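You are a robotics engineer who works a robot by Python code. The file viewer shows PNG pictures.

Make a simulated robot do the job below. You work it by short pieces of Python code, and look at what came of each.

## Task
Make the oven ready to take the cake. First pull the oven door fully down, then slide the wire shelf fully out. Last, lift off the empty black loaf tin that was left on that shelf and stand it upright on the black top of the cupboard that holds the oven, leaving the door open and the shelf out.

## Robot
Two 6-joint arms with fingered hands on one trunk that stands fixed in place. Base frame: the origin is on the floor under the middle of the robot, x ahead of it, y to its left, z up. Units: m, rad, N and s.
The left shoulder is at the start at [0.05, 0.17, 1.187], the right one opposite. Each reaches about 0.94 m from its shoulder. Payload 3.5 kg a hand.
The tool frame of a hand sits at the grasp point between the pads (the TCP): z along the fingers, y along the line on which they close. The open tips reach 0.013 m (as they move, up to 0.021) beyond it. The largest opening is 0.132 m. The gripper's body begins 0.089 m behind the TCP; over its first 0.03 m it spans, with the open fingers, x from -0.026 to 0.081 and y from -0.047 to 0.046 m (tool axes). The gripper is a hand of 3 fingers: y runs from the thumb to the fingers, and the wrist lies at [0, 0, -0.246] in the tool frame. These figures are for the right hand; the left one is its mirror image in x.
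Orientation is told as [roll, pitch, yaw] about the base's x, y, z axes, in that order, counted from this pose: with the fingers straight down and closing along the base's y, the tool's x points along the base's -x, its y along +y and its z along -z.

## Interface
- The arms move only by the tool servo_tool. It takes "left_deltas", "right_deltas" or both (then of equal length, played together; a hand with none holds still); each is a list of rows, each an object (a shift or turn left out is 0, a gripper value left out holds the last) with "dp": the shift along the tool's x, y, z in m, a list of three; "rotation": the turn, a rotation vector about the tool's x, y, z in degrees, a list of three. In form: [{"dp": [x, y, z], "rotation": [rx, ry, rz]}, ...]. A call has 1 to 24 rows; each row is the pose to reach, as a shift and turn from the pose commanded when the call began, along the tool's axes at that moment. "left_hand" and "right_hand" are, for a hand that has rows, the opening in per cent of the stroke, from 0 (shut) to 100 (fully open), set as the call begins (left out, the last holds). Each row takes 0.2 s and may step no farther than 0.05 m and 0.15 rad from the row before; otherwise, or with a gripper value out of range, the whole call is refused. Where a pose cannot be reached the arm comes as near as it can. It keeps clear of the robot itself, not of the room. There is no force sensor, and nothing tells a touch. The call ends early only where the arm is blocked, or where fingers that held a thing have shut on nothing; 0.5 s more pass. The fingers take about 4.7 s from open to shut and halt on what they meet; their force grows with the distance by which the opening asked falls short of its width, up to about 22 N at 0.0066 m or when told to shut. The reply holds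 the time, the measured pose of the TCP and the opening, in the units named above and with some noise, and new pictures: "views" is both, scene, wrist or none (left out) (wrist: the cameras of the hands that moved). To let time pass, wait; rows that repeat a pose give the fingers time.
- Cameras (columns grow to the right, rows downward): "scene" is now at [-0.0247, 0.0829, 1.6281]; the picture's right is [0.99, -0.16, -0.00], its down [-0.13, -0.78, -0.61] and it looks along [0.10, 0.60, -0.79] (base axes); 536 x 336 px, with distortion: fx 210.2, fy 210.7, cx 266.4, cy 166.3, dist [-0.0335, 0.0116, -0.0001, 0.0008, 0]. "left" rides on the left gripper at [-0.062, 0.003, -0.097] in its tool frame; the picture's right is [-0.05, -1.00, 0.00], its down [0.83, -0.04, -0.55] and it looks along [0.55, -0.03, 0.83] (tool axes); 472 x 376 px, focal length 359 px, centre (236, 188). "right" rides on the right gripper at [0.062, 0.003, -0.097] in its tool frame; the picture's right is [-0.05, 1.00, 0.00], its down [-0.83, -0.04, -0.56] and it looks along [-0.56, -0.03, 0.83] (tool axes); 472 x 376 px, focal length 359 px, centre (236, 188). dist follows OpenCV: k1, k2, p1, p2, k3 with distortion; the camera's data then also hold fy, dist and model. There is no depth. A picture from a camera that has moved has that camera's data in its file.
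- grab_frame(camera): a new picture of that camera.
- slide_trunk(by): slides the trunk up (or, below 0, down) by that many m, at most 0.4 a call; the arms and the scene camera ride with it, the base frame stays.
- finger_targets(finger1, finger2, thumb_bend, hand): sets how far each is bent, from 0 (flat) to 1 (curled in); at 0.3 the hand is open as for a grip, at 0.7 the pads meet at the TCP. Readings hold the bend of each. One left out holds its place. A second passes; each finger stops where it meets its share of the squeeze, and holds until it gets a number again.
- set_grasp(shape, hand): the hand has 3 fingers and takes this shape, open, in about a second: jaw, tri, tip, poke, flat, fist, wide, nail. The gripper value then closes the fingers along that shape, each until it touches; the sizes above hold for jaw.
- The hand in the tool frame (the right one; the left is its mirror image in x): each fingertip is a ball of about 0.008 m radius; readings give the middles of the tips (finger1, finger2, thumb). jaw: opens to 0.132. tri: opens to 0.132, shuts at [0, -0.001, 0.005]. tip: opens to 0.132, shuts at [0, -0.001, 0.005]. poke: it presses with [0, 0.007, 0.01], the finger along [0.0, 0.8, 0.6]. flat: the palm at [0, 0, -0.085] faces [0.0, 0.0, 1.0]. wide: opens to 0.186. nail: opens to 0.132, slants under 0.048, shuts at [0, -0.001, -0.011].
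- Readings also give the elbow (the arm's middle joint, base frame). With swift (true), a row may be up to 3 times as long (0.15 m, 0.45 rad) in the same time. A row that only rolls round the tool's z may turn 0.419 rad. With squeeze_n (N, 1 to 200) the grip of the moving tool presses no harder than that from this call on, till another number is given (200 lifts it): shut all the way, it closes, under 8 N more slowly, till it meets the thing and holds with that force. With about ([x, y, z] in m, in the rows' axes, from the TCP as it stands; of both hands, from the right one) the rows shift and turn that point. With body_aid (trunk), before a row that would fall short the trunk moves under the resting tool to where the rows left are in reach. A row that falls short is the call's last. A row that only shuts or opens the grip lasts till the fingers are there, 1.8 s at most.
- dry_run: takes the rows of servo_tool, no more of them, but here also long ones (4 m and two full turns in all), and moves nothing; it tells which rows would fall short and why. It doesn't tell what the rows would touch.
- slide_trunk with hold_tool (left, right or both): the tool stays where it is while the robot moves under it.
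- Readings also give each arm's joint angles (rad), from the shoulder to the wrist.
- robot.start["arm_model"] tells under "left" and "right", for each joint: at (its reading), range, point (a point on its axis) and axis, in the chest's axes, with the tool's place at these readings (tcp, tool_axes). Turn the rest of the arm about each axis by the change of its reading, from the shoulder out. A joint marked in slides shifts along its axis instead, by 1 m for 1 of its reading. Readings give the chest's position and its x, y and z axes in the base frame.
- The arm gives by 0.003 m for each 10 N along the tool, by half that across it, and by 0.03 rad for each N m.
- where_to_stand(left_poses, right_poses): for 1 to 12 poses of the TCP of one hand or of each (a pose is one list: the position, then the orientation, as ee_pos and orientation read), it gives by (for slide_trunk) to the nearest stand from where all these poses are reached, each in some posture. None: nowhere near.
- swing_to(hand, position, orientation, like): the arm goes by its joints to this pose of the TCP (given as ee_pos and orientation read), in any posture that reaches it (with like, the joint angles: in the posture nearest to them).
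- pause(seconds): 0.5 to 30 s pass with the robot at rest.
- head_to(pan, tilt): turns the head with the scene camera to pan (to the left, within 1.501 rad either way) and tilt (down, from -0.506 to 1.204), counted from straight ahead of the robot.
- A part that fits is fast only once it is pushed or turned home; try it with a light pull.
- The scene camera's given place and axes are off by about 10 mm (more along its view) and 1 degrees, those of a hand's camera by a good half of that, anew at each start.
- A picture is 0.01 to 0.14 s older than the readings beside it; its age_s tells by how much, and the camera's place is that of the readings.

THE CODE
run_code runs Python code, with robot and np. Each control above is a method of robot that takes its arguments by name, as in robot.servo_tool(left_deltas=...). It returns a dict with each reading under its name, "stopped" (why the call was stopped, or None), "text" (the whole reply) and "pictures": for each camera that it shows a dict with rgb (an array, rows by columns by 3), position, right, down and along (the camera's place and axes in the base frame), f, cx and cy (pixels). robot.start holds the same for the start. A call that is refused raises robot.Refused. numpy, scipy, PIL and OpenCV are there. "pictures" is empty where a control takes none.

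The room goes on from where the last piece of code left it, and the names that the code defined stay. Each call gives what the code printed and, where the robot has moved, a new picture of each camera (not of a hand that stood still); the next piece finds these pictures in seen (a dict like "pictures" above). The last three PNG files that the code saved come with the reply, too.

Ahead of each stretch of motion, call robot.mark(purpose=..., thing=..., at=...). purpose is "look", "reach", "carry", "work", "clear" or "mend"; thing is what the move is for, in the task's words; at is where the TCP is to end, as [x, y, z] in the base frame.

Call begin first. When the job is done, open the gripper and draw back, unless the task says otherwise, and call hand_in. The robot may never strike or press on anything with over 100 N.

Request:
begin()

```text
The code runs in /workdir/runs/start0.
time_s: 0.0
left_ee_pos: [0.6828, 0.1699, 1.0941]
left_orientation: [0.001, 0.003, 0.0]
left_opening: 0.1316
left_shape: jaw
left_bend: [0.3, 0.3, 0.3]
left_fingertips: [[-0.012, 0.0738, 0.0048], [0.0119, 0.0737, 0.0051], [-0.0006, -0.0748, 0.0042]]
left_joint angles: [0.0, 1.812, 0.0, 0.23, 0.0, -1.812, 1.571]
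left_elbow: [0.5864, 0.1691, 1.3164]
right_ee_pos: [0.6832, -0.1706, 1.0788]
right_orientation: [0.0, 0.002, 0.001]
right_opening: 0.1319
right_shape: jaw
right_bend: [0.3, 0.3, 0.3]
right_fingertips: [[0.0127, 0.0743, 0.0045], [-0.0125, 0.0737, 0.005], [-0.0001, -0.075, 0.0038]]
right_joint angles: [0.0, 1.789, 0.0, 0.227, 0.0, -1.789, -1.571]
right_elbow: [0.584, -0.17, 1.3045]
trunk travel left (down, up): [-0.672, 0.038]
chest position: [0.0015, 0.0005, 1.1854]
chest axes: [[1.0, 0.0, -0.0012], [0.0, 1.0, 0.0], [0.0012, 0.0, 1.0]]
head pan, tilt: [1.412, 0.915]
at 0 s; pictures: scene, right, left
```

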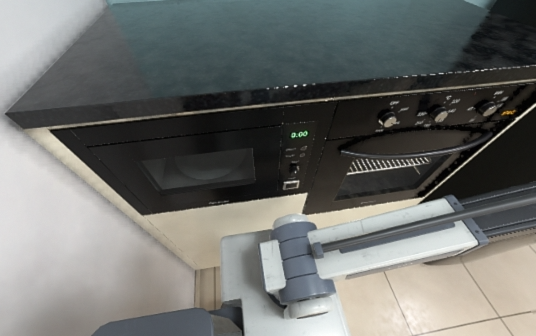

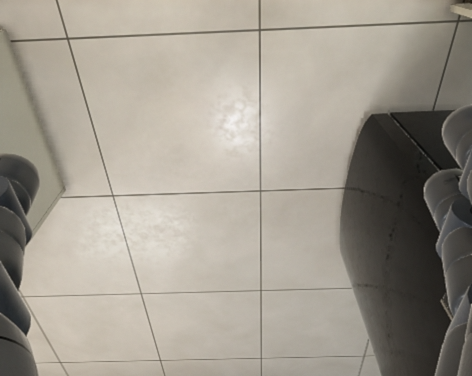

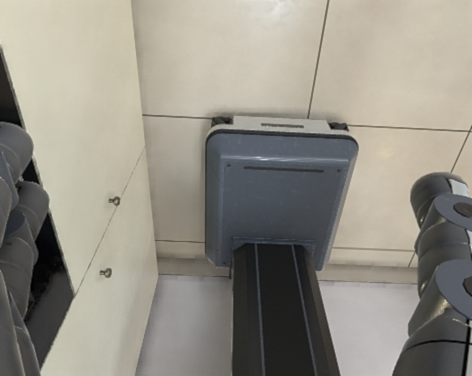

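```python
import json
for k,v in robot.start.items():
    if k not in('pictures','text'): print(k, v)
for k,p in robot.start['pictures'].items():
    print(k,{a:b for a,b in p.items() if a!='rgb'})
from PIL import Image
def save(p,name,s=3,box=None):
    im=Image.fromarray(np.array(p['rgb']).astype('uint8'))
    if box: im=im.crop(box)
    im=im.resize((int(im.width*s),int(im.height*s)),Image.LANCZOS); im.save(name)
save(robot.start['pictures']['scene'],'s0.png')
print([m for m in dir(robot) if not m.startswith('_')])
```

```text
stopped None
time_s 0.0
left_ee_pos [0.6828, 0.1699, 1.0941]
left_orientation [0.001, 0.003, 0.0]
left_opening 0.1316
left_shape jaw
left_bend [0.3, 0.3, 0.3]
left_fingertips [[-0.012, 0.0738, 0.0048], [0.0119, 0.0737, 0.0051], [-0.0006, -0.0748, 0.0042]]
left_joint angles [0.0, 1.812, 0.0, 0.23, 0.0, -1.812, 1.571]
left_elbow [0.5864, 0.1691, 1.3164]
right_ee_pos [0.6832, -0.1706, 1.0788]
right_orientation [0.0, 0.002, 0.001]
right_opening 0.1319
right_shape jaw
right_bend [0.3, 0.3, 0.3]
right_fingertips [[0.0127, 0.0743, 0.0045], [-0.0125, 0.0737, 0.005], [-0.0001, -0.075, 0.0038]]
right_joint angles [0.0, 1.789, 0.0, 0.227, 0.0, -1.789, -1.571]
right_elbow [0.584, -0.17, 1.3045]
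trunk travel left (down, up) [-0.672, 0.038]
chest position [0.0015, 0.0005, 1.1854]
chest axes [[1.0, 0.0, -0.0012], [0.0, 1.0, 0.0], [0.0012, 0.0, 1.0]]
head pan, tilt [1.412, 0.915]
arm_model {'left': {'at': [0.0, 1.81183, 0.0, 0.23091, 0.0, -1.81148, 1.5708], 'range': [[-1.8675, 1.8675], [0.66323, 2.40855], [0.0, 0.0], [0.0, 0.27925], [-2.86234, 2.86234], [-2.00713, 2.00713], [-3.00197, 3.00197]], 'point': [[0.0487, 0.17, -0.1292], [0.0486, 0.17, 0.0008], [0.3398, 0.17, 0.0728], [0.5834, 0.17, 0.133], [0.5834, 0.17, 0.133], [0.6805, 0.17, 0.1569], [0.6806, 0.17, 0.0919]], 'axis': [[-0.0012, 0.0, 1.0], [0.0, -1.0, 0.0], [0.0, 0.0, 0.0], [0.9708, 0.0, 0.2398], [-0.9708, 0.0, -0.2398], [0.0, -1.0, -0.0001], [-0.0015, -0.0001, 1.0]], 'slides': [False, False, False, True, False, False, False], 'tcp': [0.6809, 0.17, -0.0894], 'tool_axes': [[-1.0, 0.0, -0.0015], [0.0, 1.0, 0.0001], [0.0015, 0.0001, -1.0]]}, 'right': {'at': [0.0, 1.78879, 0.0, 0.22707, 0.0, -1.78861, -1.5708], 'range': [[-1.8675, 1.8675], [0.66323, 2.40855], [0.0, 0.0], [0.0, 0.27925], [-2.86234, 2.86234], [-2.00713, 2.00713], [-3.00197, 3.00197]], 'point': [[0.0487, -0.17, -0.1292], [0.0486, -0.17, 0.0008], [0.3414, -0.17, 0.0661], [0.5825, -0.17, 0.1198], [0.5825, -0.17, 0.1198], [0.6801, -0.17, 0.1415], [0.6802, -0.17, 0.0765]], 'axis': [[0.0012, 0.0, -1.0], [0.0, -1.0, 0.0], [0.0, 0.0, 0.0], [0.9761, 0.0, 0.2175], [0.9761, 0.0, 0.2175], [-0.0001, -1.0, 0.0], [0.0015, 0.0, -1.0]], 'slides': [False, False, False, True, False, False, False], 'tcp': [0.6805, -0.1701, -0.1048], 'tool_axes': [[-1.0, 0.0001, -0.0015], [0.0001, 1.0, 0.0], [0.0015, 0.0, -1.0]]}}
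scene {'position': array([-0.0247,  0.0829,  1.6281]), 'right': array([ 0.9874, -0.1583, -0.0012]), 'down': array([-0.1262, -0.7825, -0.6098]), 'along': array([ 0.0956,  0.6022, -0.7926]), 'f': 210.2, 'cx': 266.4, 'cy': 166.3, 'fy': 210.7, 'dist': array([-0.0335,  0.0116, -0.0001,  0.0008,  0.    ]), 'model': 'radial', 'age_s': 0.086}
right {'position': array([ 0.6208, -0.1669,  1.1759]), 'right': array([5.400e-02, 9.985e-01, 5.000e-04]), 'down': array([ 0.8308, -0.0452,  0.5547]), 'along': array([ 0.5538, -0.0295, -0.8321]), 'f': 358.7, 'cx': 236.0, 'cy': 188.0, 'age_s': 0.064}
left {'position': array([0.7465, 0.174 , 1.1924]), 'right': array([ 5.330e-02, -9.986e-01, -2.000e-04]), 'down': array([-0.8297, -0.0444,  0.5564]), 'along': array([-0.5556, -0.0295, -0.8309]), 'f': 358.7, 'cx': 236.0, 'cy': 188.0, 'age_s': 0.087}
['Refused', 'start']
at 0 s; pictures: s0.png
```

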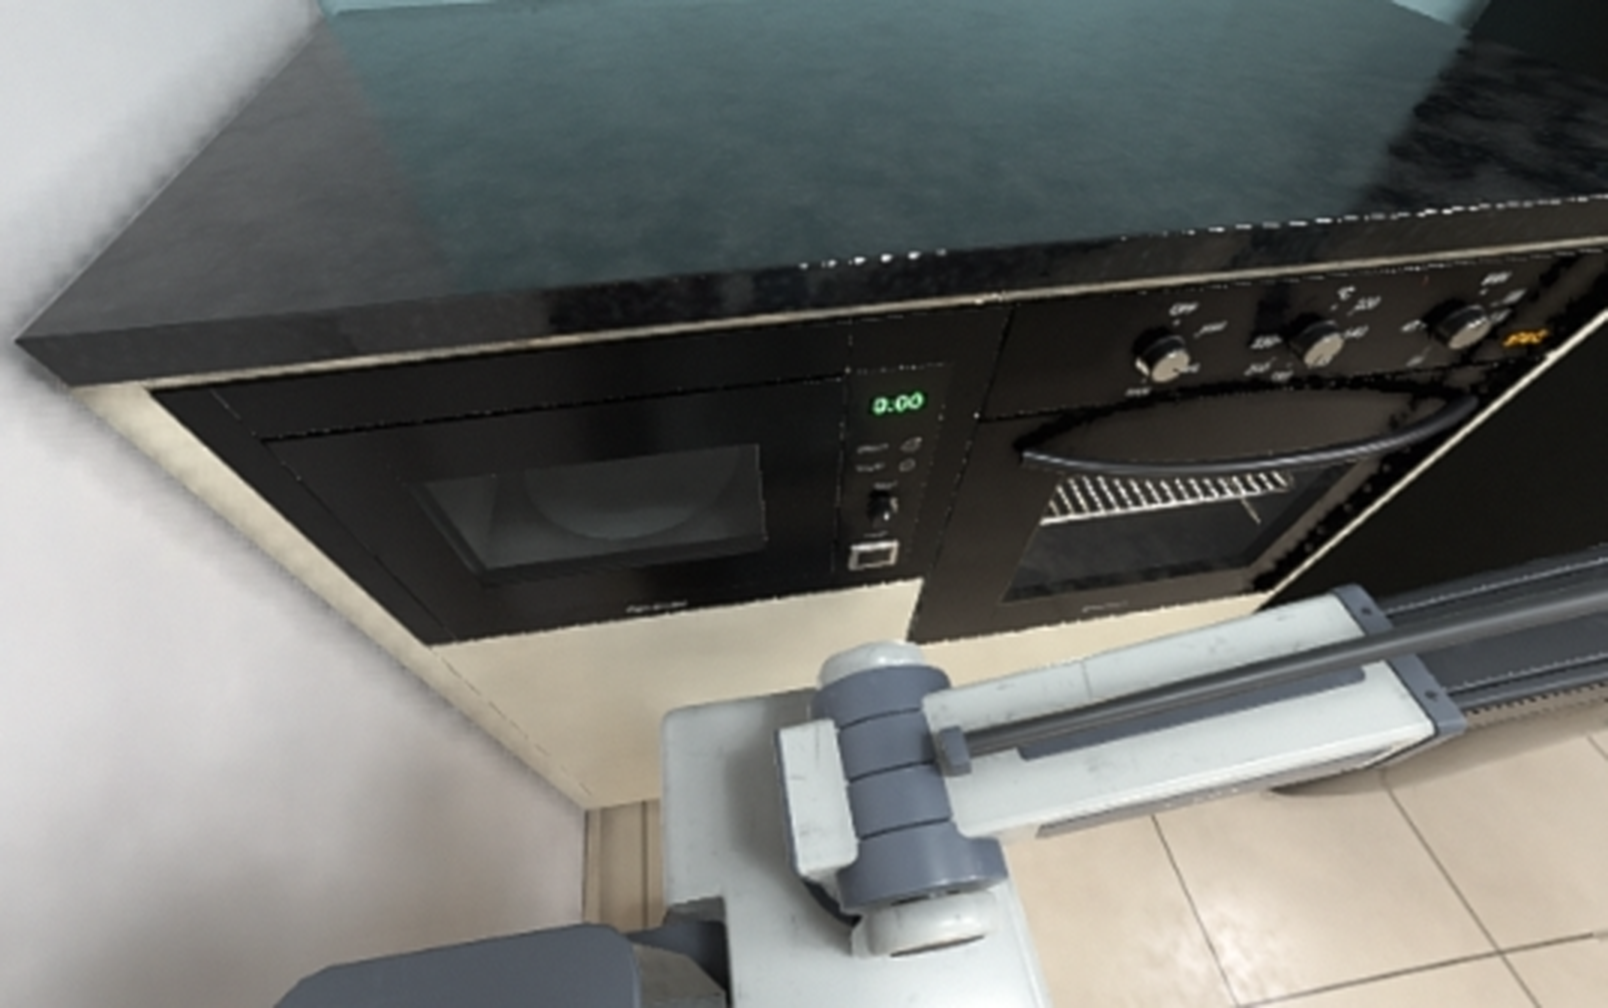

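```python
P0=robot.start['pictures']
robot.mark(purpose="look",thing="oven",at=[0.683,0.17,1.094])
r=robot.head_to(pan=0.75,tilt=0.7)
print(r['text'])
S1=r['pictures']['scene']
print({a:b for a,b in S1.items() if a!='rgb'})
save(S1,'s1.png')
save(P0['left'],'l0.png',2.5)
```

```text
time_s: 1.4
left_ee_pos: [0.6826, 0.1698, 1.0941]
left_orientation: [0.001, 0.003, 0.0]
left_opening: 0.1316
left_shape: jaw
left_bend: [0.3, 0.3, 0.3]
left_fingertips: [[-0.012, 0.0738, 0.0048], [0.0119, 0.0737, 0.0051], [-0.0006, -0.0748, 0.0042]]
left_joint angles: [0.0, 1.812, 0.0, 0.23, 0.0, -1.813, 1.571]
left_elbow: [0.5864, 0.1691, 1.3164]
right_ee_pos: [0.683, -0.1707, 1.0789]
right_orientation: [0.0, 0.002, 0.001]
right_opening: 0.1319
right_shape: jaw
right_bend: [0.3, 0.3, 0.3]
right_fingertips: [[0.0127, 0.0743, 0.0045], [-0.0125, 0.0737, 0.005], [-0.0001, -0.075, 0.0038]]
right_joint angles: [0.0, 1.789, 0.0, 0.227, 0.0, -1.789, -1.571]
right_elbow: [0.584, -0.17, 1.3045]
trunk travel left (down, up): [-0.672, 0.038]
chest position: [0.0015, 0.0005, 1.1854]
chest axes: [[1.0, 0.0, -0.0012], [0.0, 1.0, 0.0], [0.0012, 0.0, 1.0]]
head pan, tilt: [0.752, 0.7]
{'position': array([0.0325, 0.066 , 1.6475]), 'right': array([ 0.6836, -0.7299, -0.0008]), 'down': array([-0.4708, -0.44  , -0.7647]), 'along': array([ 0.5578,  0.5231, -0.6444]), 'f': 210.2, 'cx': 266.4, 'cy': 166.3, 'fy': 210.7, 'dist': array([-0.0335,  0.0116, -0.0001,  0.0008,  0.    ]), 'model': 'radial', 'age_s': 0.063}
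at 1 s; pictures: scene, s1.png, l0.png
```

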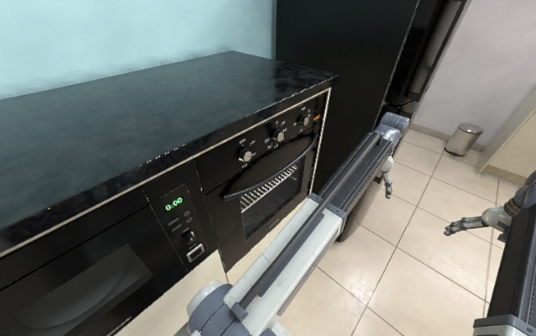

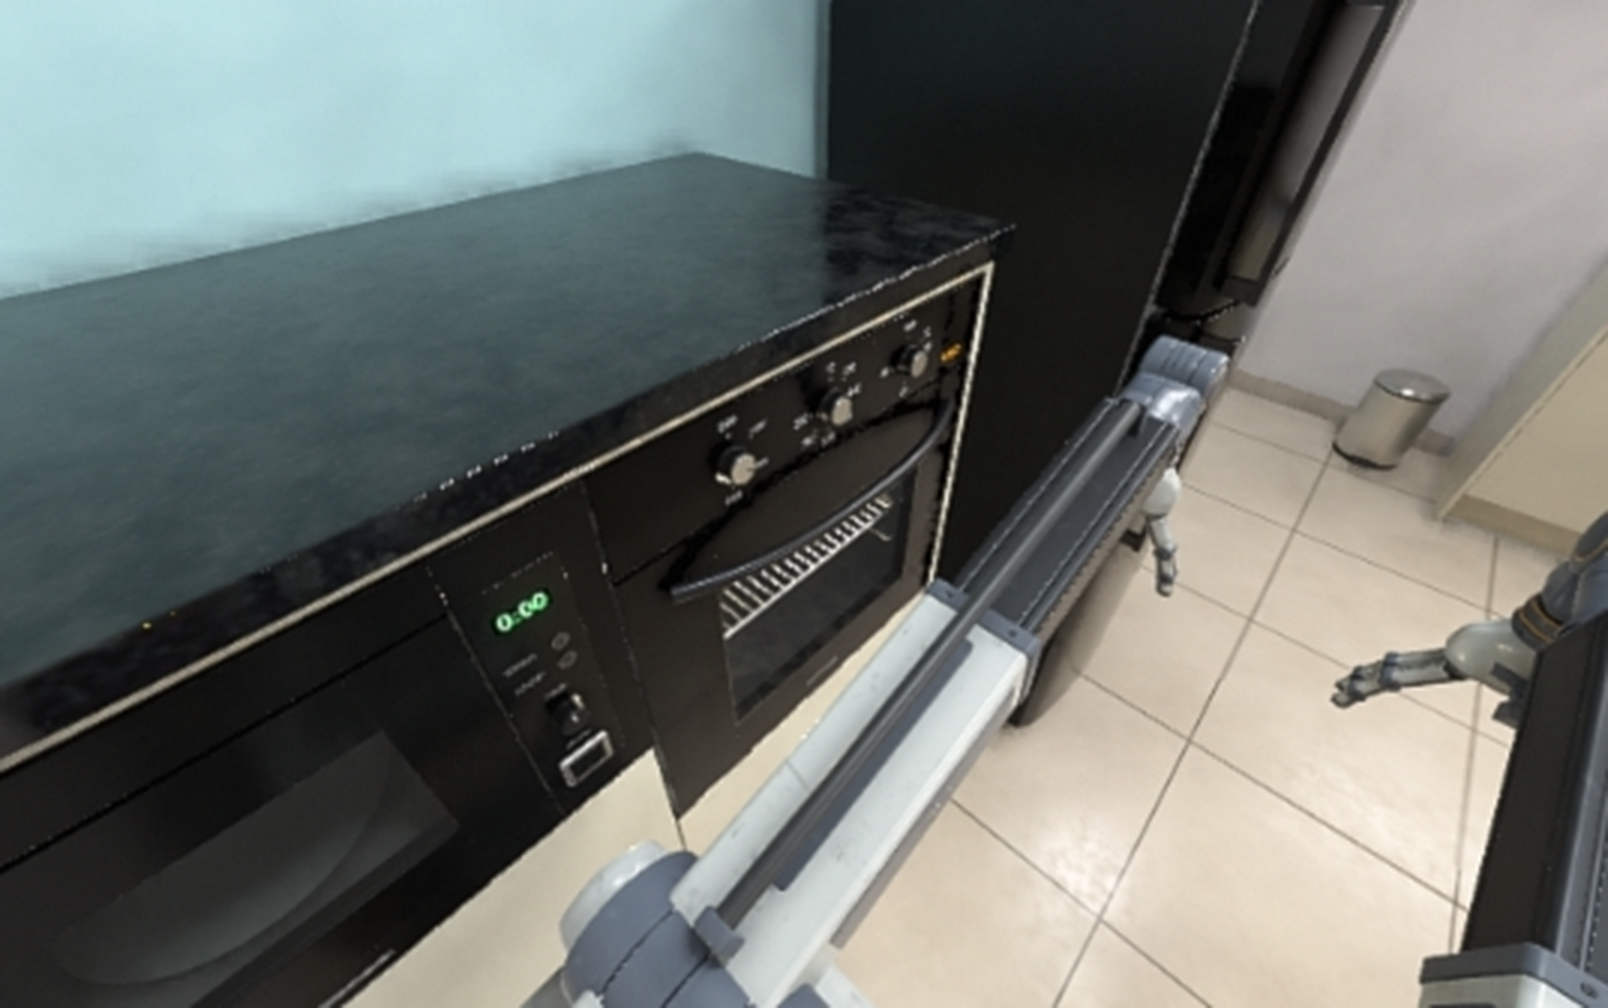

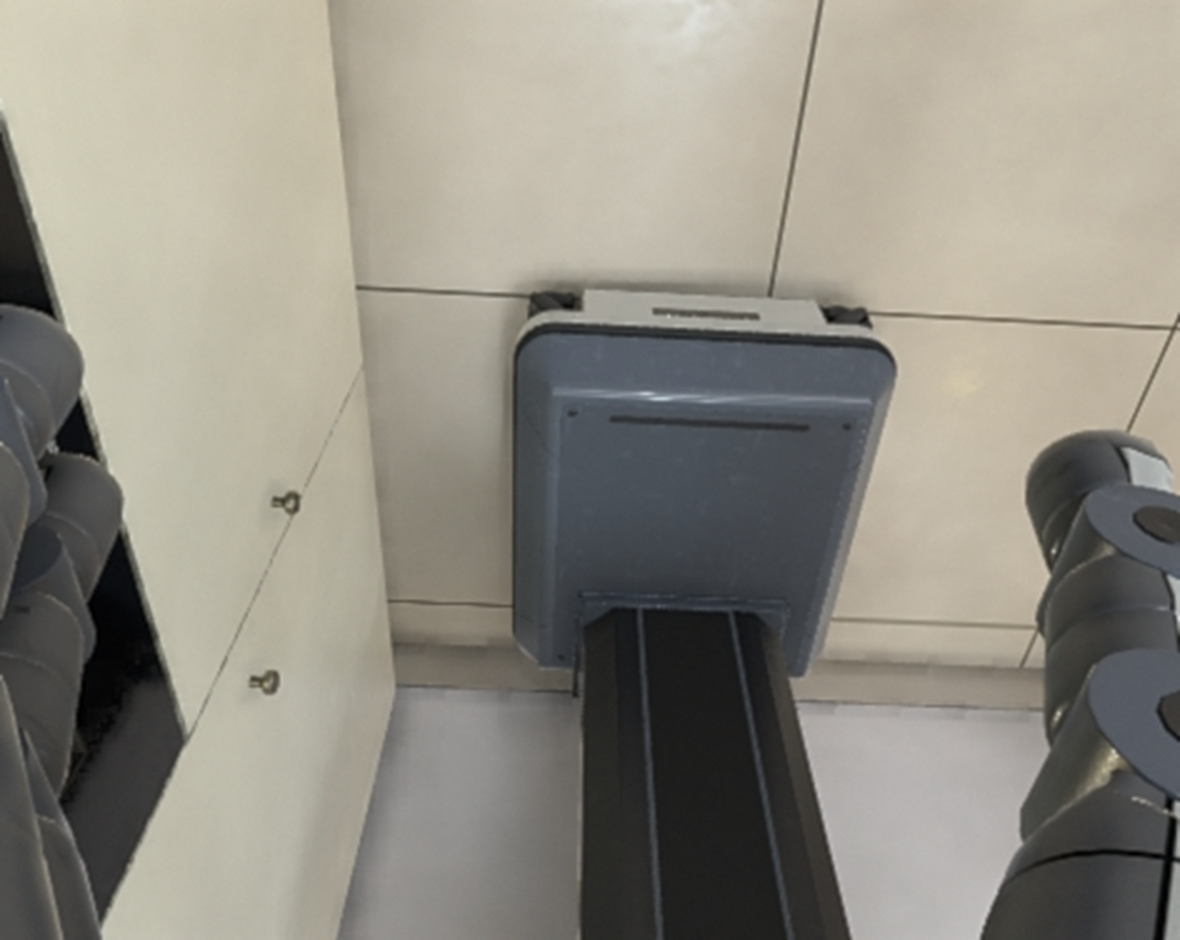

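```python
import cv2
from scipy.spatial.transform import Rotation as Rot
np.set_printoptions(precision=4,suppress=True)
def ray(p,u,v,s=1):
    if s!=1: u=(u+0.5)/s-0.5; v=(v+0.5)/s-0.5
    K=np.array([[p['f'],0,p['cx']],[0,p.get('fy',p['f']),p['cy']],[0,0,1.]])
    d=np.array(p.get('dist',np.zeros(5)),float)
    x,y=cv2.undistortPoints(np.array([[[u,v]]],float),K,d)[0,0]
    r=x*np.array(p['right'])+y*np.array(p['down'])+np.array(p['along'])
    return np.array(p['position']),r/np.linalg.norm(r)
def hit(p,u,v,ax,val,s=1):
    o,r=ray(p,u,v,s); return o+r*(val-o[ax])/r[ax]
def proj(p,X):
    X=np.atleast_2d(np.array(X,float))-np.array(p['position'])
    R=np.array([p['right'],p['down'],p['along']])
    K=np.array([[p['f'],0,p['cx']],[0,p.get('fy',p['f']),p['cy']],[0,0,1.]])
    d=np.array(p.get('dist',np.zeros(5)),float)
    return cv2.projectPoints((X@R.T),np.zeros(3),np.zeros(3),K,d)[0][:,0]
def tri(rays):
    A=np.zeros((3,3));b=np.zeros(3)
    for o,r in rays:
        M=np.eye(3)-np.outer(r,r);A+=M;b+=M@o
    X=np.linalg.solve(A,b)
    return X,[np.linalg.norm(np.cross(X-o,r)) for o,r in rays]
L0=P0['left'];S0=P0['scene'];R0=P0['right']
for uv in [(327,0),(357,288),(396,685)]:
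    print('floor edge',hit(L0,*uv,2,0,2.5))
print('tile line',hit(L0,358,288,2,0,2.5),hit(L0,1175,328,2,0,2.5),hit(L0,820,0,2,0,2.5),hit(L0,772,295,2,0,2.5))
print('scene floor corner',hit(S0,588,808,2,0,3))
print('oven bottom-left',tri([ray(L0,187,738,2.5),ray(S1,678,820,3)]))
print('oven bottom-left',tri([ray(L0,187,738,2.5),ray(S0,908,648,3)]))
for n,a,b in [('knob1',(1168,364),(740,470)),('knob2',(1323,348),(840,410)),('knob3',(1470,328),(917,362)),('clock',(897,403),(523,612)),('hl',(1022,456),(673,594))]:
    print(n,tri([ray(S0,*a,3),ray(S1,*b,3)]))
save(R0,'r0.png',2.5)
```

```text
floor edge [0.6024 0.4793 0.    ]
floor edge [0.2409 0.4769 0.    ]
floor edge [-0.5612  0.476   0.    ]
tile line [0.2409 0.4755 0.    ] [ 0.2424 -0.6987  0.    ] [ 0.6335 -0.1036  0.    ] [ 0.2616 -0.1084  0.    ]
scene floor corner [-0.476   0.4857  0.    ]
oven bottom-left (array([0.1917, 0.4484, 0.7466]), [np.float64(0.0014010089730289064), np.float64(0.0014010089730289044)])
oven bottom-left (array([0.1954, 0.4475, 0.7499]), [np.float64(0.002352415918955135), np.float64(0.0023524159189551534)])
knob1 (array([0.3388, 0.4322, 1.2864]), [np.float64(0.0012556974500582642), np.float64(0.001255697450057839)])
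knob2 (array([0.4887, 0.4354, 1.2824]), [np.float64(0.00109167507407955), np.float64(0.0010916750740797212)])
knob3 (array([0.6268, 0.4326, 1.2885]), [np.float64(0.0018902238200671916), np.float64(0.001890223820066884)])
clock (array([0.1198, 0.4599, 1.2487]), [np.float64(0.0012034371850111816), np.float64(0.0012034371850109197)])
hl (array([0.2572, 0.4561, 1.1602]), [np.float64(0.0010559186633533647), np.float64(0.0010559186633533908)])
at 1 s; pictures: r0.png
```

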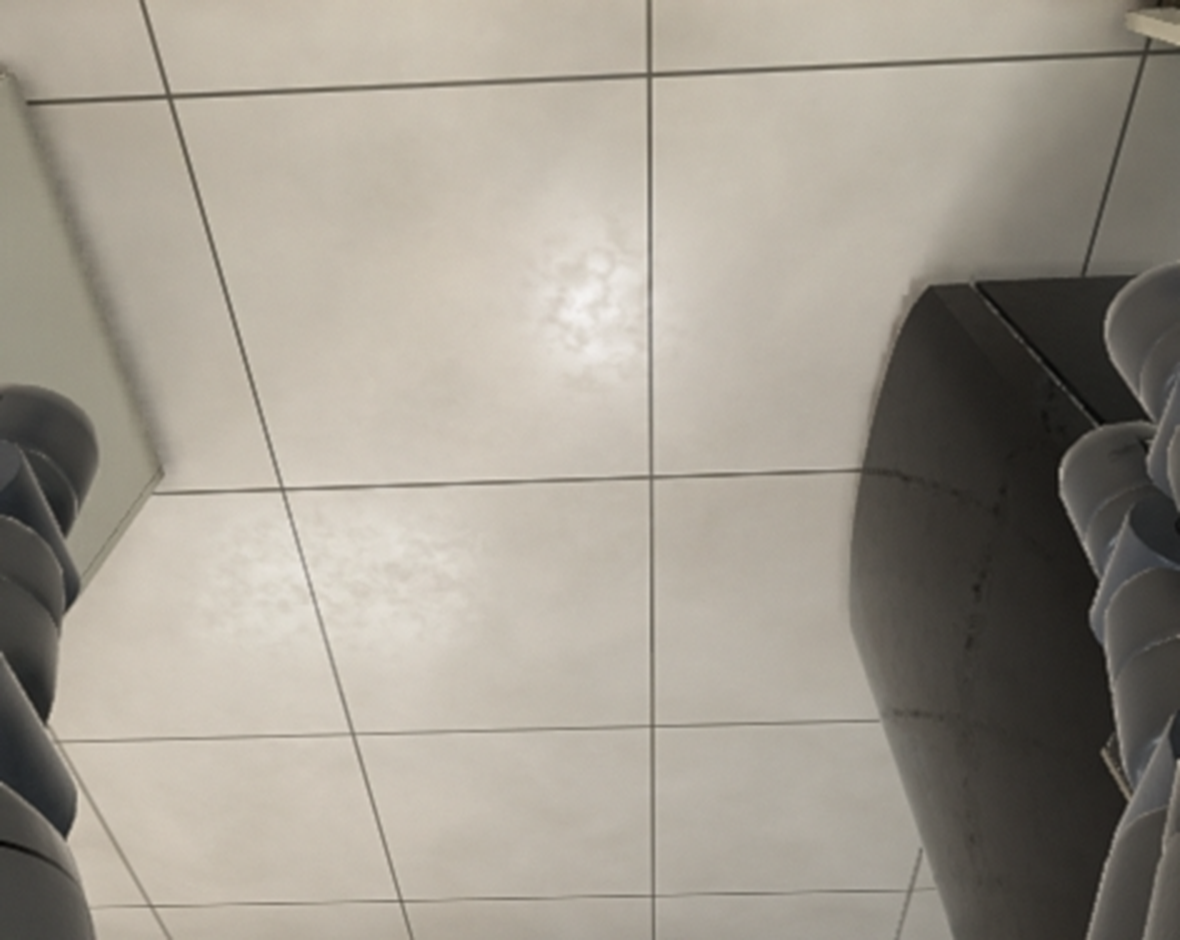

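```python
Y=0.448
for n,p,uv in [('oven TL',S1,(585,485)),('oven TR',S1,(985,272)),('door TL',S1,(613,585)),('door BL',S1,(678,820)),('door BR',S1,(925,585)),('hl',S1,(673,594)),('hr',S1,(945,400)),('win BL',S1,(737,720)),('win BR',S1,(900,572)),
 ('oven TL',S0,(1012,308)),('door TL',S0,(980,420)),('door BL',S0,(908,648)),('door BR',S0,(1255,595)),('hl',S0,(1022,456)),('hr',S0,(1476,398)),('win BL',S0,(1002,603)),('win BR',S0,(1250,565))]:
    print(n,hit(p,*uv,1,Y,3))
for y in (0.42,0.43,0.44):
    print(y,'top corner',hit(S1,1015,227,1,y,3),hit(S1,0,690,1,y,3),hit(S0,17,342,1,y,3),hit(S0,1600,198,1,y,3))
for z in (1.38,1.40):
    print(z,'back corner',hit(S1,697,152,2,z,3),hit(S1,0,298,2,z,3))
print('fridge',hit(R0,930,285,2,0,2.5),hit(R0,850,600,2,0,2.5),hit(R0,1130,278,2,0,2.5), 'right cab',hit(R0,163,472,2,0,2.5),hit(R0,10,75,2,0,2.5),'cab',hit(R0,1128,25,2,0,2.5))
def saveg(p,name,s=3,box=None,g=0.5):
    a=(np.array(p['rgb'])/255.)**g*255
    save({'rgb':a},name,s,box)
saveg(S1,'a.png',8,(190,80,350,280))
saveg(S0,'b.png',6,(290,70,536,230))
```

```text
oven TL [0.1956 0.448  1.3424]
oven TR [0.7923 0.448  1.3475]
door TL [0.1953 0.448  1.2283]
door BL [0.1912 0.448  0.751 ]
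door BR [0.7864 0.448  0.7525]
hl [0.253  0.448  1.1687]
hr [0.7425 0.448  1.1768]
win BL [0.3122 0.448  0.8608]
win BR [0.6872 0.448  0.8649]
oven TL [0.192  0.448  1.3468]
door TL [0.1944 0.448  1.2299]
door BL [0.1947 0.448  0.7547]
door BR [0.7691 0.448  0.7463]
hl [0.2504 0.448  1.1721]
hr [0.7589 0.448  1.1742]
win BL [0.3134 0.448  0.858 ]
win BR [0.6908 0.448  0.8575]
0.42 top corner [0.7934 0.42   1.4097] [-0.094   0.42    1.4149] [-0.4045  0.42    1.4151] [0.5956 0.42   1.4129]
0.43 top corner [0.8149 0.43   1.403 ] [-0.0975  0.43    1.4083] [-0.4158  0.43    1.4087] [0.614  0.43   1.4065]
0.44 top corner [0.8363 0.44   1.3963] [-0.1011  0.44    1.4017] [-0.427   0.44    1.4024] [0.6324 0.44   1.4001]
1.38 back corner [0.8948 1.1508 1.38  ] [-0.089   1.1671  1.38  ]
1.4 back corner [0.8304 1.0697 1.4   ] [-0.0799  1.0847  1.4   ]
fridge [1.1202 0.2772 0.    ] [1.6984 0.2282 0.    ] [1.1249 0.551  0.    ] right cab [ 1.3691 -0.8822  0.    ] [ 0.7869 -0.8832  0.    ] cab [0.8047 0.4608 0.    ]
at 1 s; pictures: a.png, b.png
```

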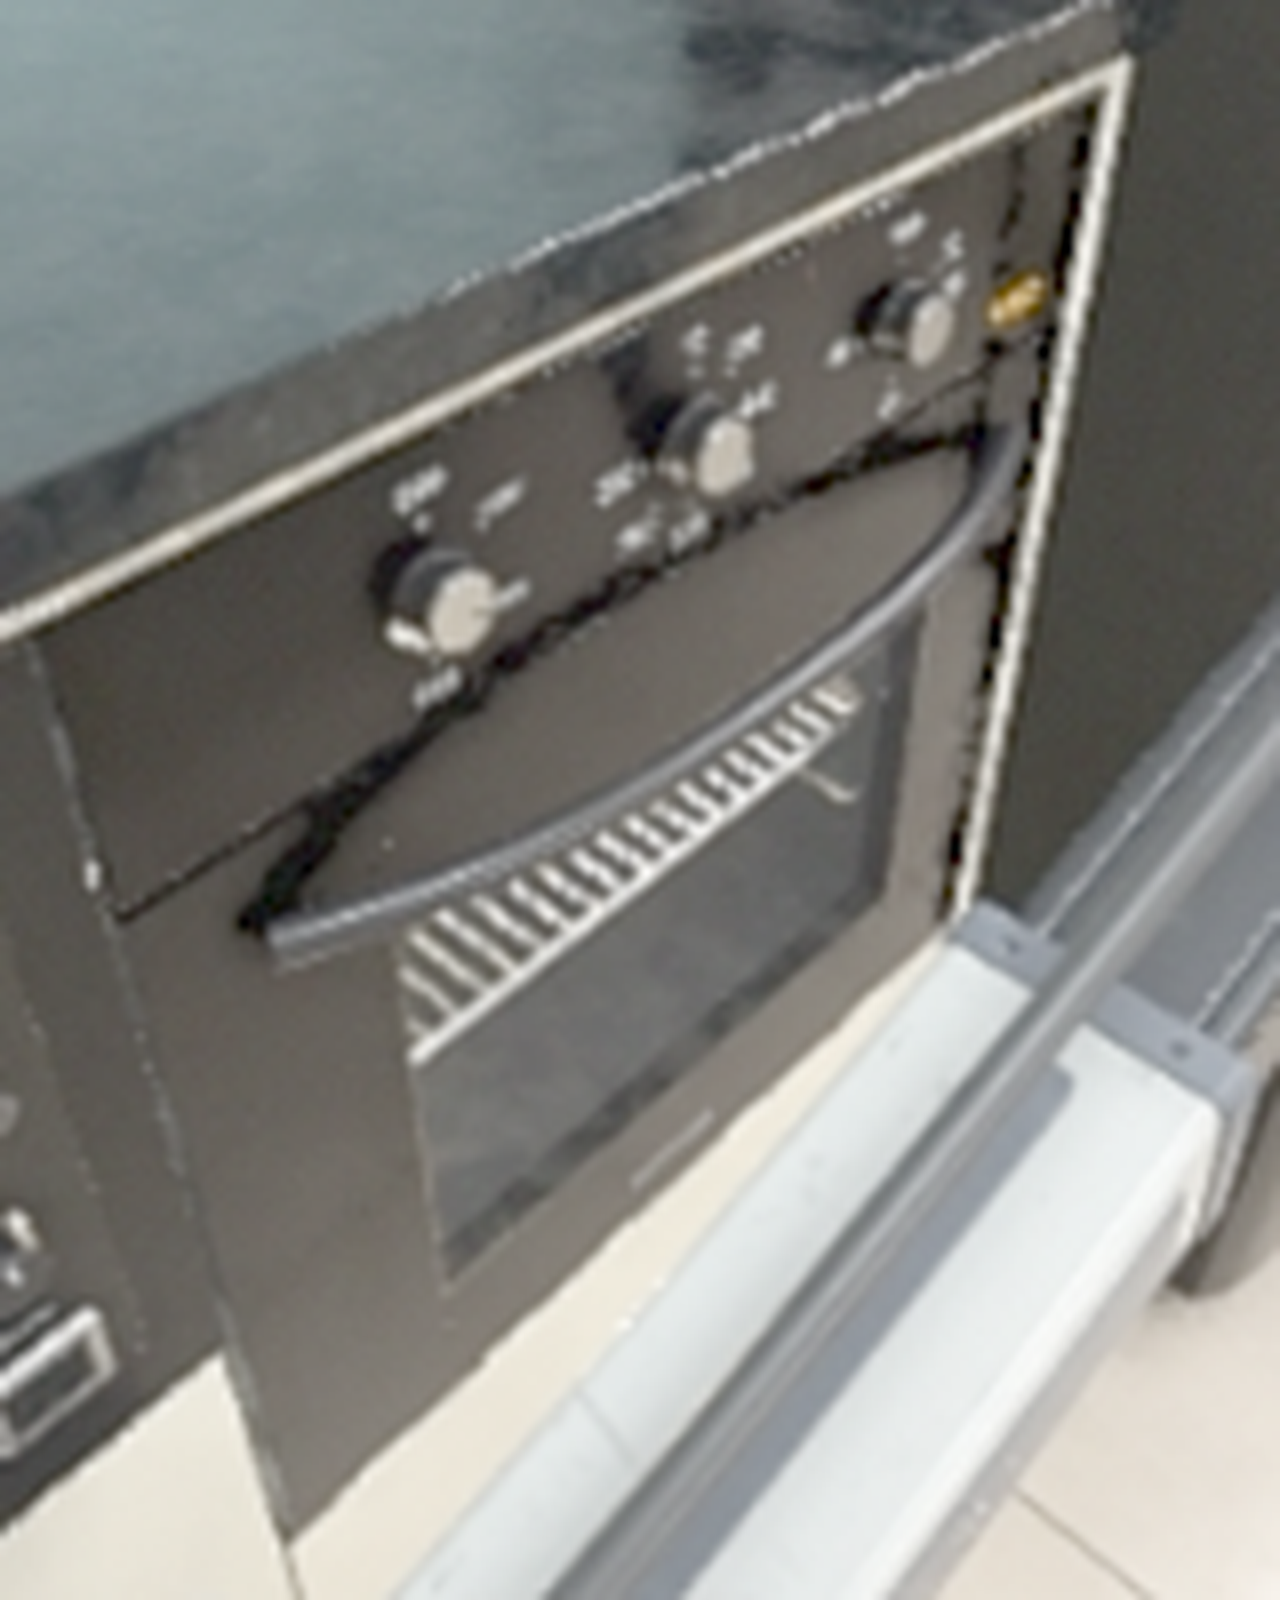

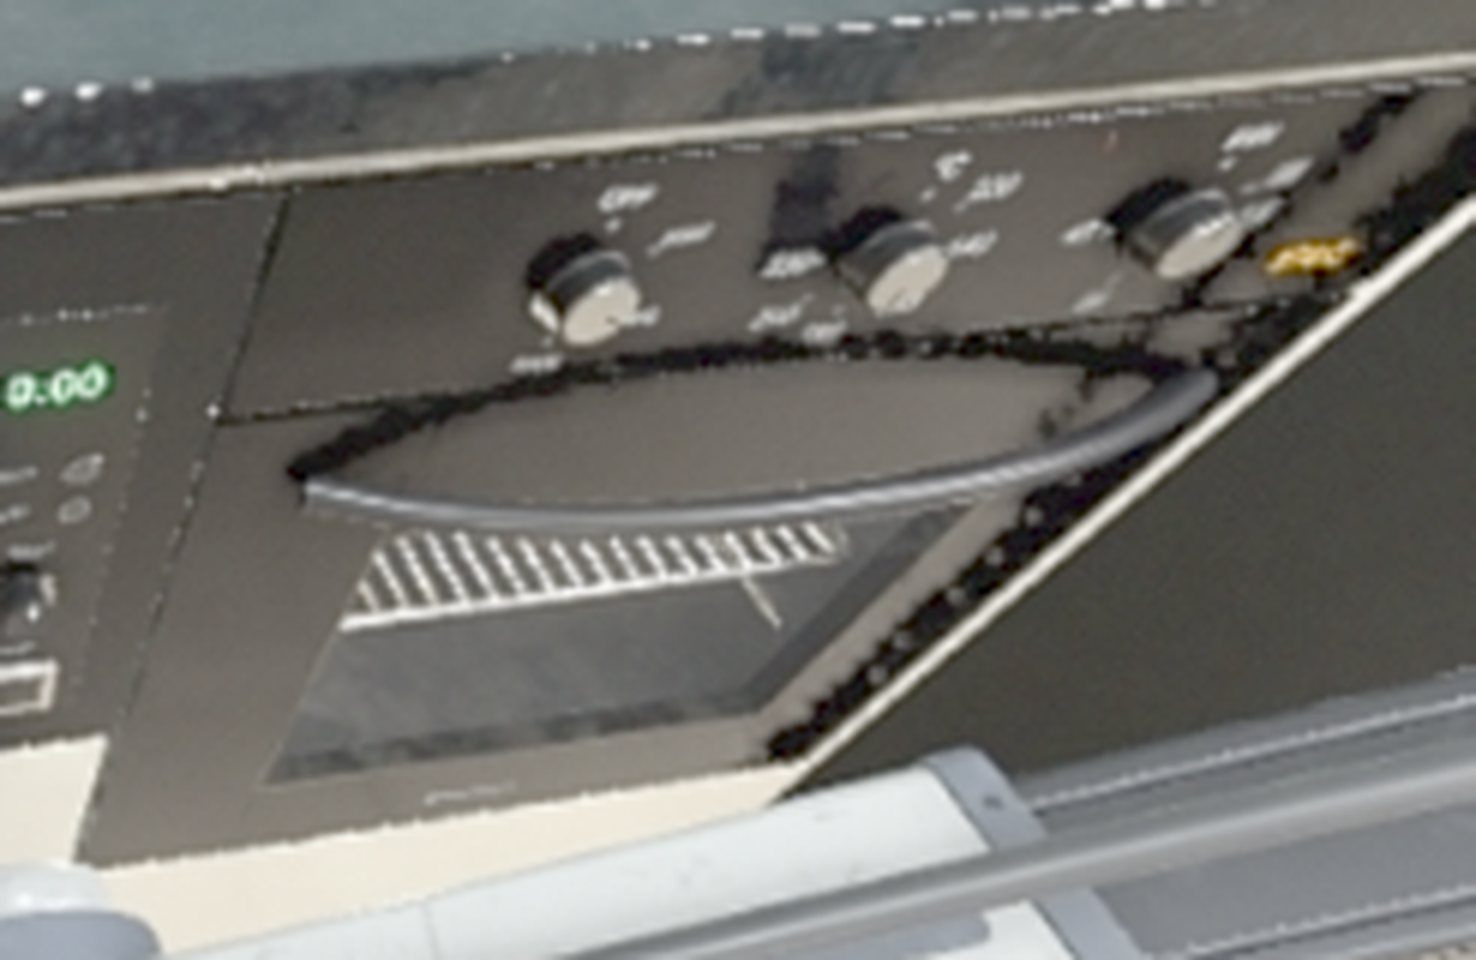

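```python
def cr(u,v,s,box): return (box[0]+(u+0.5)/s-0.5, box[1]+(v+0.5)/s-0.5)
for uv in [(305,490),(450,515),(600,520),(750,510),(870,495),(1000,472),(1100,440),(1210,380)]:
    print(hit(S0,*cr(*uv,6,(290,70)),2,1.172))
print('refl')
for uv in [(450,410),(600,372),(750,350),(870,345),(1000,348)]:
    print(hit(S0,*cr(*uv,6,(290,70)),2,1.172))
print('S1')
for uv in [(275,945),(450,890),(600,815),(700,750),(800,680),(900,590),(1000,440)]:
    print(hit(S1,*cr(*uv,8,(190,80)),2,1.172))
for y in (0.49,0.51,0.53): print('shelf',hit(S1,*cr(415,1058,8,(190,80)),1,y),hit(S0,*cr(345,625,6,(290,70)),1,y))

RZ=np.diag([-1.,1,-1])
def Rm(o): return Rot.from_euler('xyz',o).as_matrix()@RZ
def Rd(*o): return Rm(np.radians(o))
def eul(R): return Rot.from_matrix(R@RZ).as_euler('xyz')
cmd={h:(np.array(r[h+'_ee_pos']),Rm(r[h+'_orientation'])) for h in('left','right')}
def rows(h,poses):
    p0,R0_=cmd[h]
    return [{'dp':[float(a) for a in R0_.T@(p-p0)],'rotation':[float(a) for a in Rot.from_matrix(R0_.T@R).as_rotvec(degrees=True)]} for p,R in poses]
from scipy.interpolate import CubicSpline
from scipy.spatial.transform import RotationSpline
def path(h,way,n=None,v=0.04,w=0.12,start=None):
    pts=[start or cmd[h]]+[(np.array(p,float),R) for p,R in way]
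    d=[0]
    for a,b in zip(pts,pts[1:]):
        d.append(d[-1]+max(np.linalg.norm(a[0]-b[0])/v,Rot.from_matrix(a[1].T@b[1]).magnitude()/w,1e-3))
    cs=CubicSpline(d,[p for p,_ in pts],bc_type='natural'); rs=RotationSpline(d,Rot.from_matrix([R for _,R in pts]))
    if n is None: n=max(2,int(np.ceil(d[-1]))+2)
    wts=np.ones(n)
    if n>=5: wts[0]=wts[-1]=0.4; wts[1]=wts[-2]=0.8
    t=np.cumsum(wts)/wts.sum()*d[-1]; t[-1]=d[-1]
    return [(cs(x),rs(x).as_matrix()) for x in t]
def ik(h,p,R,zs=1.187):
    sh=np.array([0.05,0.17 if h=='left' else -0.17,zs]); w=p-0.246*R[:,2]; d=w-sh; L=np.linalg.norm(d)
    return dict(w=w,L=round(L,3),yaw=round(np.degrees(np.arctan2(d[1],d[0])),1),pit=round(np.degrees(np.arcsin(d[2]/L)),1),wp=round(np.degrees(np.arccos(d@R[:,2]/L)),1))
def show(r,hs=('left','right')):
    print('t',r['time_s'],'stopped',r['stopped'],'chest',r['chest position'])
    for h in hs:
        p=np.array(r[h+'_ee_pos']);R=Rm(r[h+'_orientation'])
        print(h,p,np.degrees(r[h+'_orientation']).round(1),'err',p-cmd[h][0],'rot err',Rot.from_matrix(R@cmd[h][1].T).as_rotvec(degrees=True).round(2),'open',r[h+'_opening'],r[h+'_bend'],r[h+'_fingertips'],'q',r[h+'_joint angles'])
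def go(left=None,right=None,**kw):
    global last
    a={}
    if left: a['left_deltas']=rows('left',left)
    if right: a['right_deltas']=rows('right',right)
    r=robot.servo_tool(**a,**kw); last=r
    if left: cmd['left']=left[-1]
    if right: cmd['right']=right[-1]
    show(r,[h for h,x in(('left',left),('right',right)) if x])
    if r['stopped']: print(r['text'])
    return r
def dry(left=None,right=None):
    a={}
    if left: a['left_deltas']=rows('left',left)
    if right: a['right_deltas']=rows('right',right)
    print(robot.dry_run(**a)['text'])
H=np.array([0.492,0.398,1.172])
Rg=Rd(55,0,0)
pre=H-0.09*Rg[:,2]
Lw=(np.array([0.70,0.17,1.41]),Rd(0,-35,0))
print(ik('left',*Lw),ik('right',pre,Rg))
pl=path('left',[Lw],n=11); pl+= [pl[-1]]*7
pr=path('right',[((0.60,0.03,1.12),Rd(28,0,0)),(pre,Rg)],n=18)
for a,b in zip(pl,pr): print(a[0],b[0],ik('right',*b))
dry(pl,pr)
```

```text
[0.2513 0.4495 1.172 ]
[0.3143 0.4234 1.172 ]
[0.3846 0.409  1.172 ]
[0.4605 0.4033 1.172 ]
[0.5252 0.4027 1.172 ]
[0.6003 0.4062 1.172 ]
[0.6672 0.4178 1.172 ]
[0.7592 0.4476 1.172 ]
refl
[0.3456 0.4898 1.172 ]
[0.4373 0.504  1.172 ]
[0.5274 0.5073 1.172 ]
[0.5954 0.5009 1.172 ]
[0.665  0.4877 1.172 ]
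S1
[0.2513 0.4455 1.172 ]
[0.3152 0.4183 1.172 ]
[0.3847 0.4045 1.172 ]
[0.4419 0.4006 1.172 ]
[0.5071 0.3985 1.172 ]
[0.592  0.4054 1.172 ]
[0.7386 0.4452 1.172 ]
shelf [0.341  0.49   0.9804] [0.3492 0.49   0.9821]
shelf [0.3555 0.51   0.949 ] [0.3676 0.51   0.9503]
shelf [0.3701 0.53   0.9175] [0.386  0.53   0.9186]
{'w': array([0.5589, 0.17  , 1.6115]), 'L': np.float64(0.663), 'yaw': np.float64(0.0), 'pit': np.float64(39.8), 'wp': np.float64(94.8)} {'w': array([0.492 , 0.1228, 1.3647]), 'L': np.float64(0.559), 'yaw': np.float64(33.5), 'pit': np.float64(18.5), 'wp': np.float64(75.7)}
[0.6833 0.1698 1.1075] [ 0.6778 -0.1584  1.0811] {'w': array([ 0.6783, -0.1658,  1.3269]), 'L': np.float64(0.644), 'yaw': np.float64(0.4), 'pit': np.float64(12.6), 'wp': np.float64(102.6)}
[0.6848 0.1698 1.1344] [ 0.6675 -0.134   1.0854] {'w': array([ 0.6679, -0.1563,  1.3304]), 'L': np.float64(0.634), 'yaw': np.float64(1.3), 'pit': np.float64(13.1), 'wp': np.float64(103.0)}
[0.6867 0.1698 1.168 ] [ 0.6546 -0.1033  1.091 ] {'w': array([ 0.6549, -0.1446,  1.3335]), 'L': np.float64(0.623), 'yaw': np.float64(2.4), 'pit': np.float64(13.6), 'wp': np.float64(103.1)}
[0.6885 0.1699 1.2016] [ 0.6418 -0.0728  1.0968] {'w': array([ 0.6421, -0.1327,  1.3354]), 'L': np.float64(0.612), 'yaw': np.float64(3.6), 'pit': np.float64(14.0), 'wp': np.float64(102.8)}
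[0.6904 0.1699 1.2352] [ 0.6292 -0.0423  1.103 ] {'w': array([ 0.6293, -0.1202,  1.3363]), 'L': np.float64(0.6), 'yaw': np.float64(4.9), 'pit': np.float64(14.4), 'wp': np.float64(102.1)}
[0.6922 0.1699 1.2689] [ 0.6167 -0.0118  1.1097] {'w': array([ 0.6168, -0.1066,  1.3367]), 'L': np.float64(0.59), 'yaw': np.float64(6.4), 'pit': np.float64(14.7), 'wp': np.float64(101.1)}
[0.6941 0.1699 1.3025] [0.6045 0.0186 1.1171] {'w': array([ 0.6045, -0.0916,  1.337 ]), 'L': np.float64(0.58), 'yaw': np.float64(8.1), 'pit': np.float64(15.0), 'wp': np.float64(99.8)}
[0.6959 0.17   1.3361] [0.5926 0.0489 1.1251] {'w': array([ 0.5926, -0.0749,  1.3377]), 'L': np.float64(0.571), 'yaw': np.float64(9.9), 'pit': np.float64(15.3), 'wp': np.float64(98.3)}
[0.6978 0.17   1.3697] [0.5809 0.079  1.1339] {'w': array([ 0.5809, -0.0567,  1.3391]), 'L': np.float64(0.564), 'yaw': np.float64(12.0), 'pit': np.float64(15.7), 'wp': np.float64(96.5)}
[0.6993 0.17   1.3966] [0.5695 0.1091 1.1434] {'w': array([ 0.5695, -0.0371,  1.3412]), 'L': np.float64(0.558), 'yaw': np.float64(14.3), 'pit': np.float64(16.0), 'wp': np.float64(94.6)}
[0.7  0.17 1.41] [0.5583 0.1392 1.1534] {'w': array([ 0.5583, -0.0165,  1.3439]), 'L': np.float64(0.554), 'yaw': np.float64(16.8), 'pit': np.float64(16.5), 'wp': np.float64(92.5)}
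[0.7  0.17 1.41] [0.5473 0.1691 1.1639] {'w': array([0.5473, 0.0049, 1.3471]), 'L': np.float64(0.551), 'yaw': np.float64(19.4), 'pit': np.float64(16.9), 'wp': np.float64(90.2)}
[0.7  0.17 1.41] [0.5365 0.199  1.1749] {'w': array([0.5365, 0.027 , 1.3507]), 'L': np.float64(0.55), 'yaw': np.float64(22.0), 'pit': np.float64(17.3), 'wp': np.float64(87.8)}
[0.7  0.17 1.41] [0.5258 0.2289 1.1862] {'w': array([0.5258, 0.0494, 1.3545]), 'L': np.float64(0.55), 'yaw': np.float64(24.8), 'pit': np.float64(17.7), 'wp': np.float64(85.2)}
[0.7  0.17 1.41] [0.5152 0.2587 1.1977] {'w': array([0.5152, 0.0722, 1.3581]), 'L': np.float64(0.552), 'yaw': np.float64(27.5), 'pit': np.float64(18.1), 'wp': np.float64(82.5)}
[0.7  0.17 1.41] [0.5046 0.2885 1.2094] {'w': array([0.5046, 0.0952, 1.3615]), 'L': np.float64(0.554), 'yaw': np.float64(30.3), 'pit': np.float64(18.3), 'wp': np.float64(79.6)}
[0.7  0.17 1.41] [0.4962 0.3124 1.2189] {'w': array([0.4962, 0.1136, 1.3638]), 'L': np.float64(0.557), 'yaw': np.float64(32.4), 'pit': np.float64(18.5), 'wp': np.float64(77.0)}
[0.7  0.17 1.41] [0.492  0.3243 1.2236] {'w': array([0.492 , 0.1228, 1.3647]), 'L': np.float64(0.559), 'yaw': np.float64(33.5), 'pit': np.float64(18.5), 'wp': np.float64(75.7)}
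every row is in reach
left fingertips at the last pose, as now bent (base frame): [[0.712, 0.245, 1.414], [0.692, 0.245, 1.401], [0.701, 0.096, 1.409]]
right fingertips at the last pose, as now bent (base frame): [[0.479, 0.372, 1.282], [0.503, 0.372, 1.282], [0.491, 0.285, 1.161]]
at 1 s; pictures: scene
```

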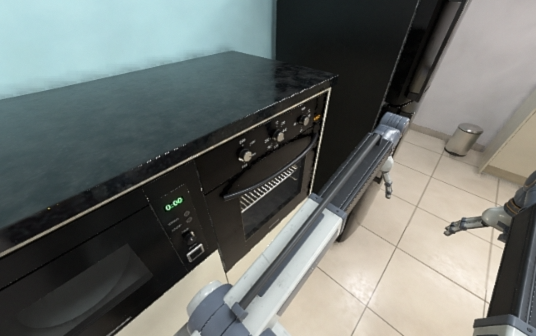

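```python
robot.mark(purpose="reach",thing="oven door handle",at=[float(x) for x in pre])
r=go(pl,pr,right_hand=50,views='both')
A=r['pictures']
saveg(A['right'],'a.png',3,g=0.7);saveg(A['scene'],'b.png',3,g=0.7);saveg(A['left'],'c.png',3,g=0.7)
```

```text
t 6.2 stopped None chest [0.0011, 0.001, 1.1854]
left [0.6985 0.1698 1.4107] [ -0.2 -35.    0.1] err [-0.0015 -0.0002  0.0007] rot err [-0.14 -0.01  0.02] open 0.1316 [0.3, 0.3, 0.3] [[-0.012, 0.0738, 0.0048], [0.0119, 0.0737, 0.0051], [-0.0006, -0.0748, 0.0042]] q [-0.002, 2.271, 0.0, 0.243, 0.0, -1.66, 1.573]
right [0.4894 0.3245 1.2241] [54.9 -0.3 -0.1] err [-0.0026  0.0002  0.0005] rot err [-0.05 -0.34 -0.11] open 0.0665 [0.5, 0.5, 0.5] [[0.0118, 0.0412, 0.0046], [-0.0121, 0.0411, 0.0045], [-0.0003, -0.0418, 0.004]] q [-0.59, 1.899, 0.0, 0.136, 0.775, -1.318, -0.949]
at 6 s; pictures: scene, right, left, a.png, b.png, c.png
```

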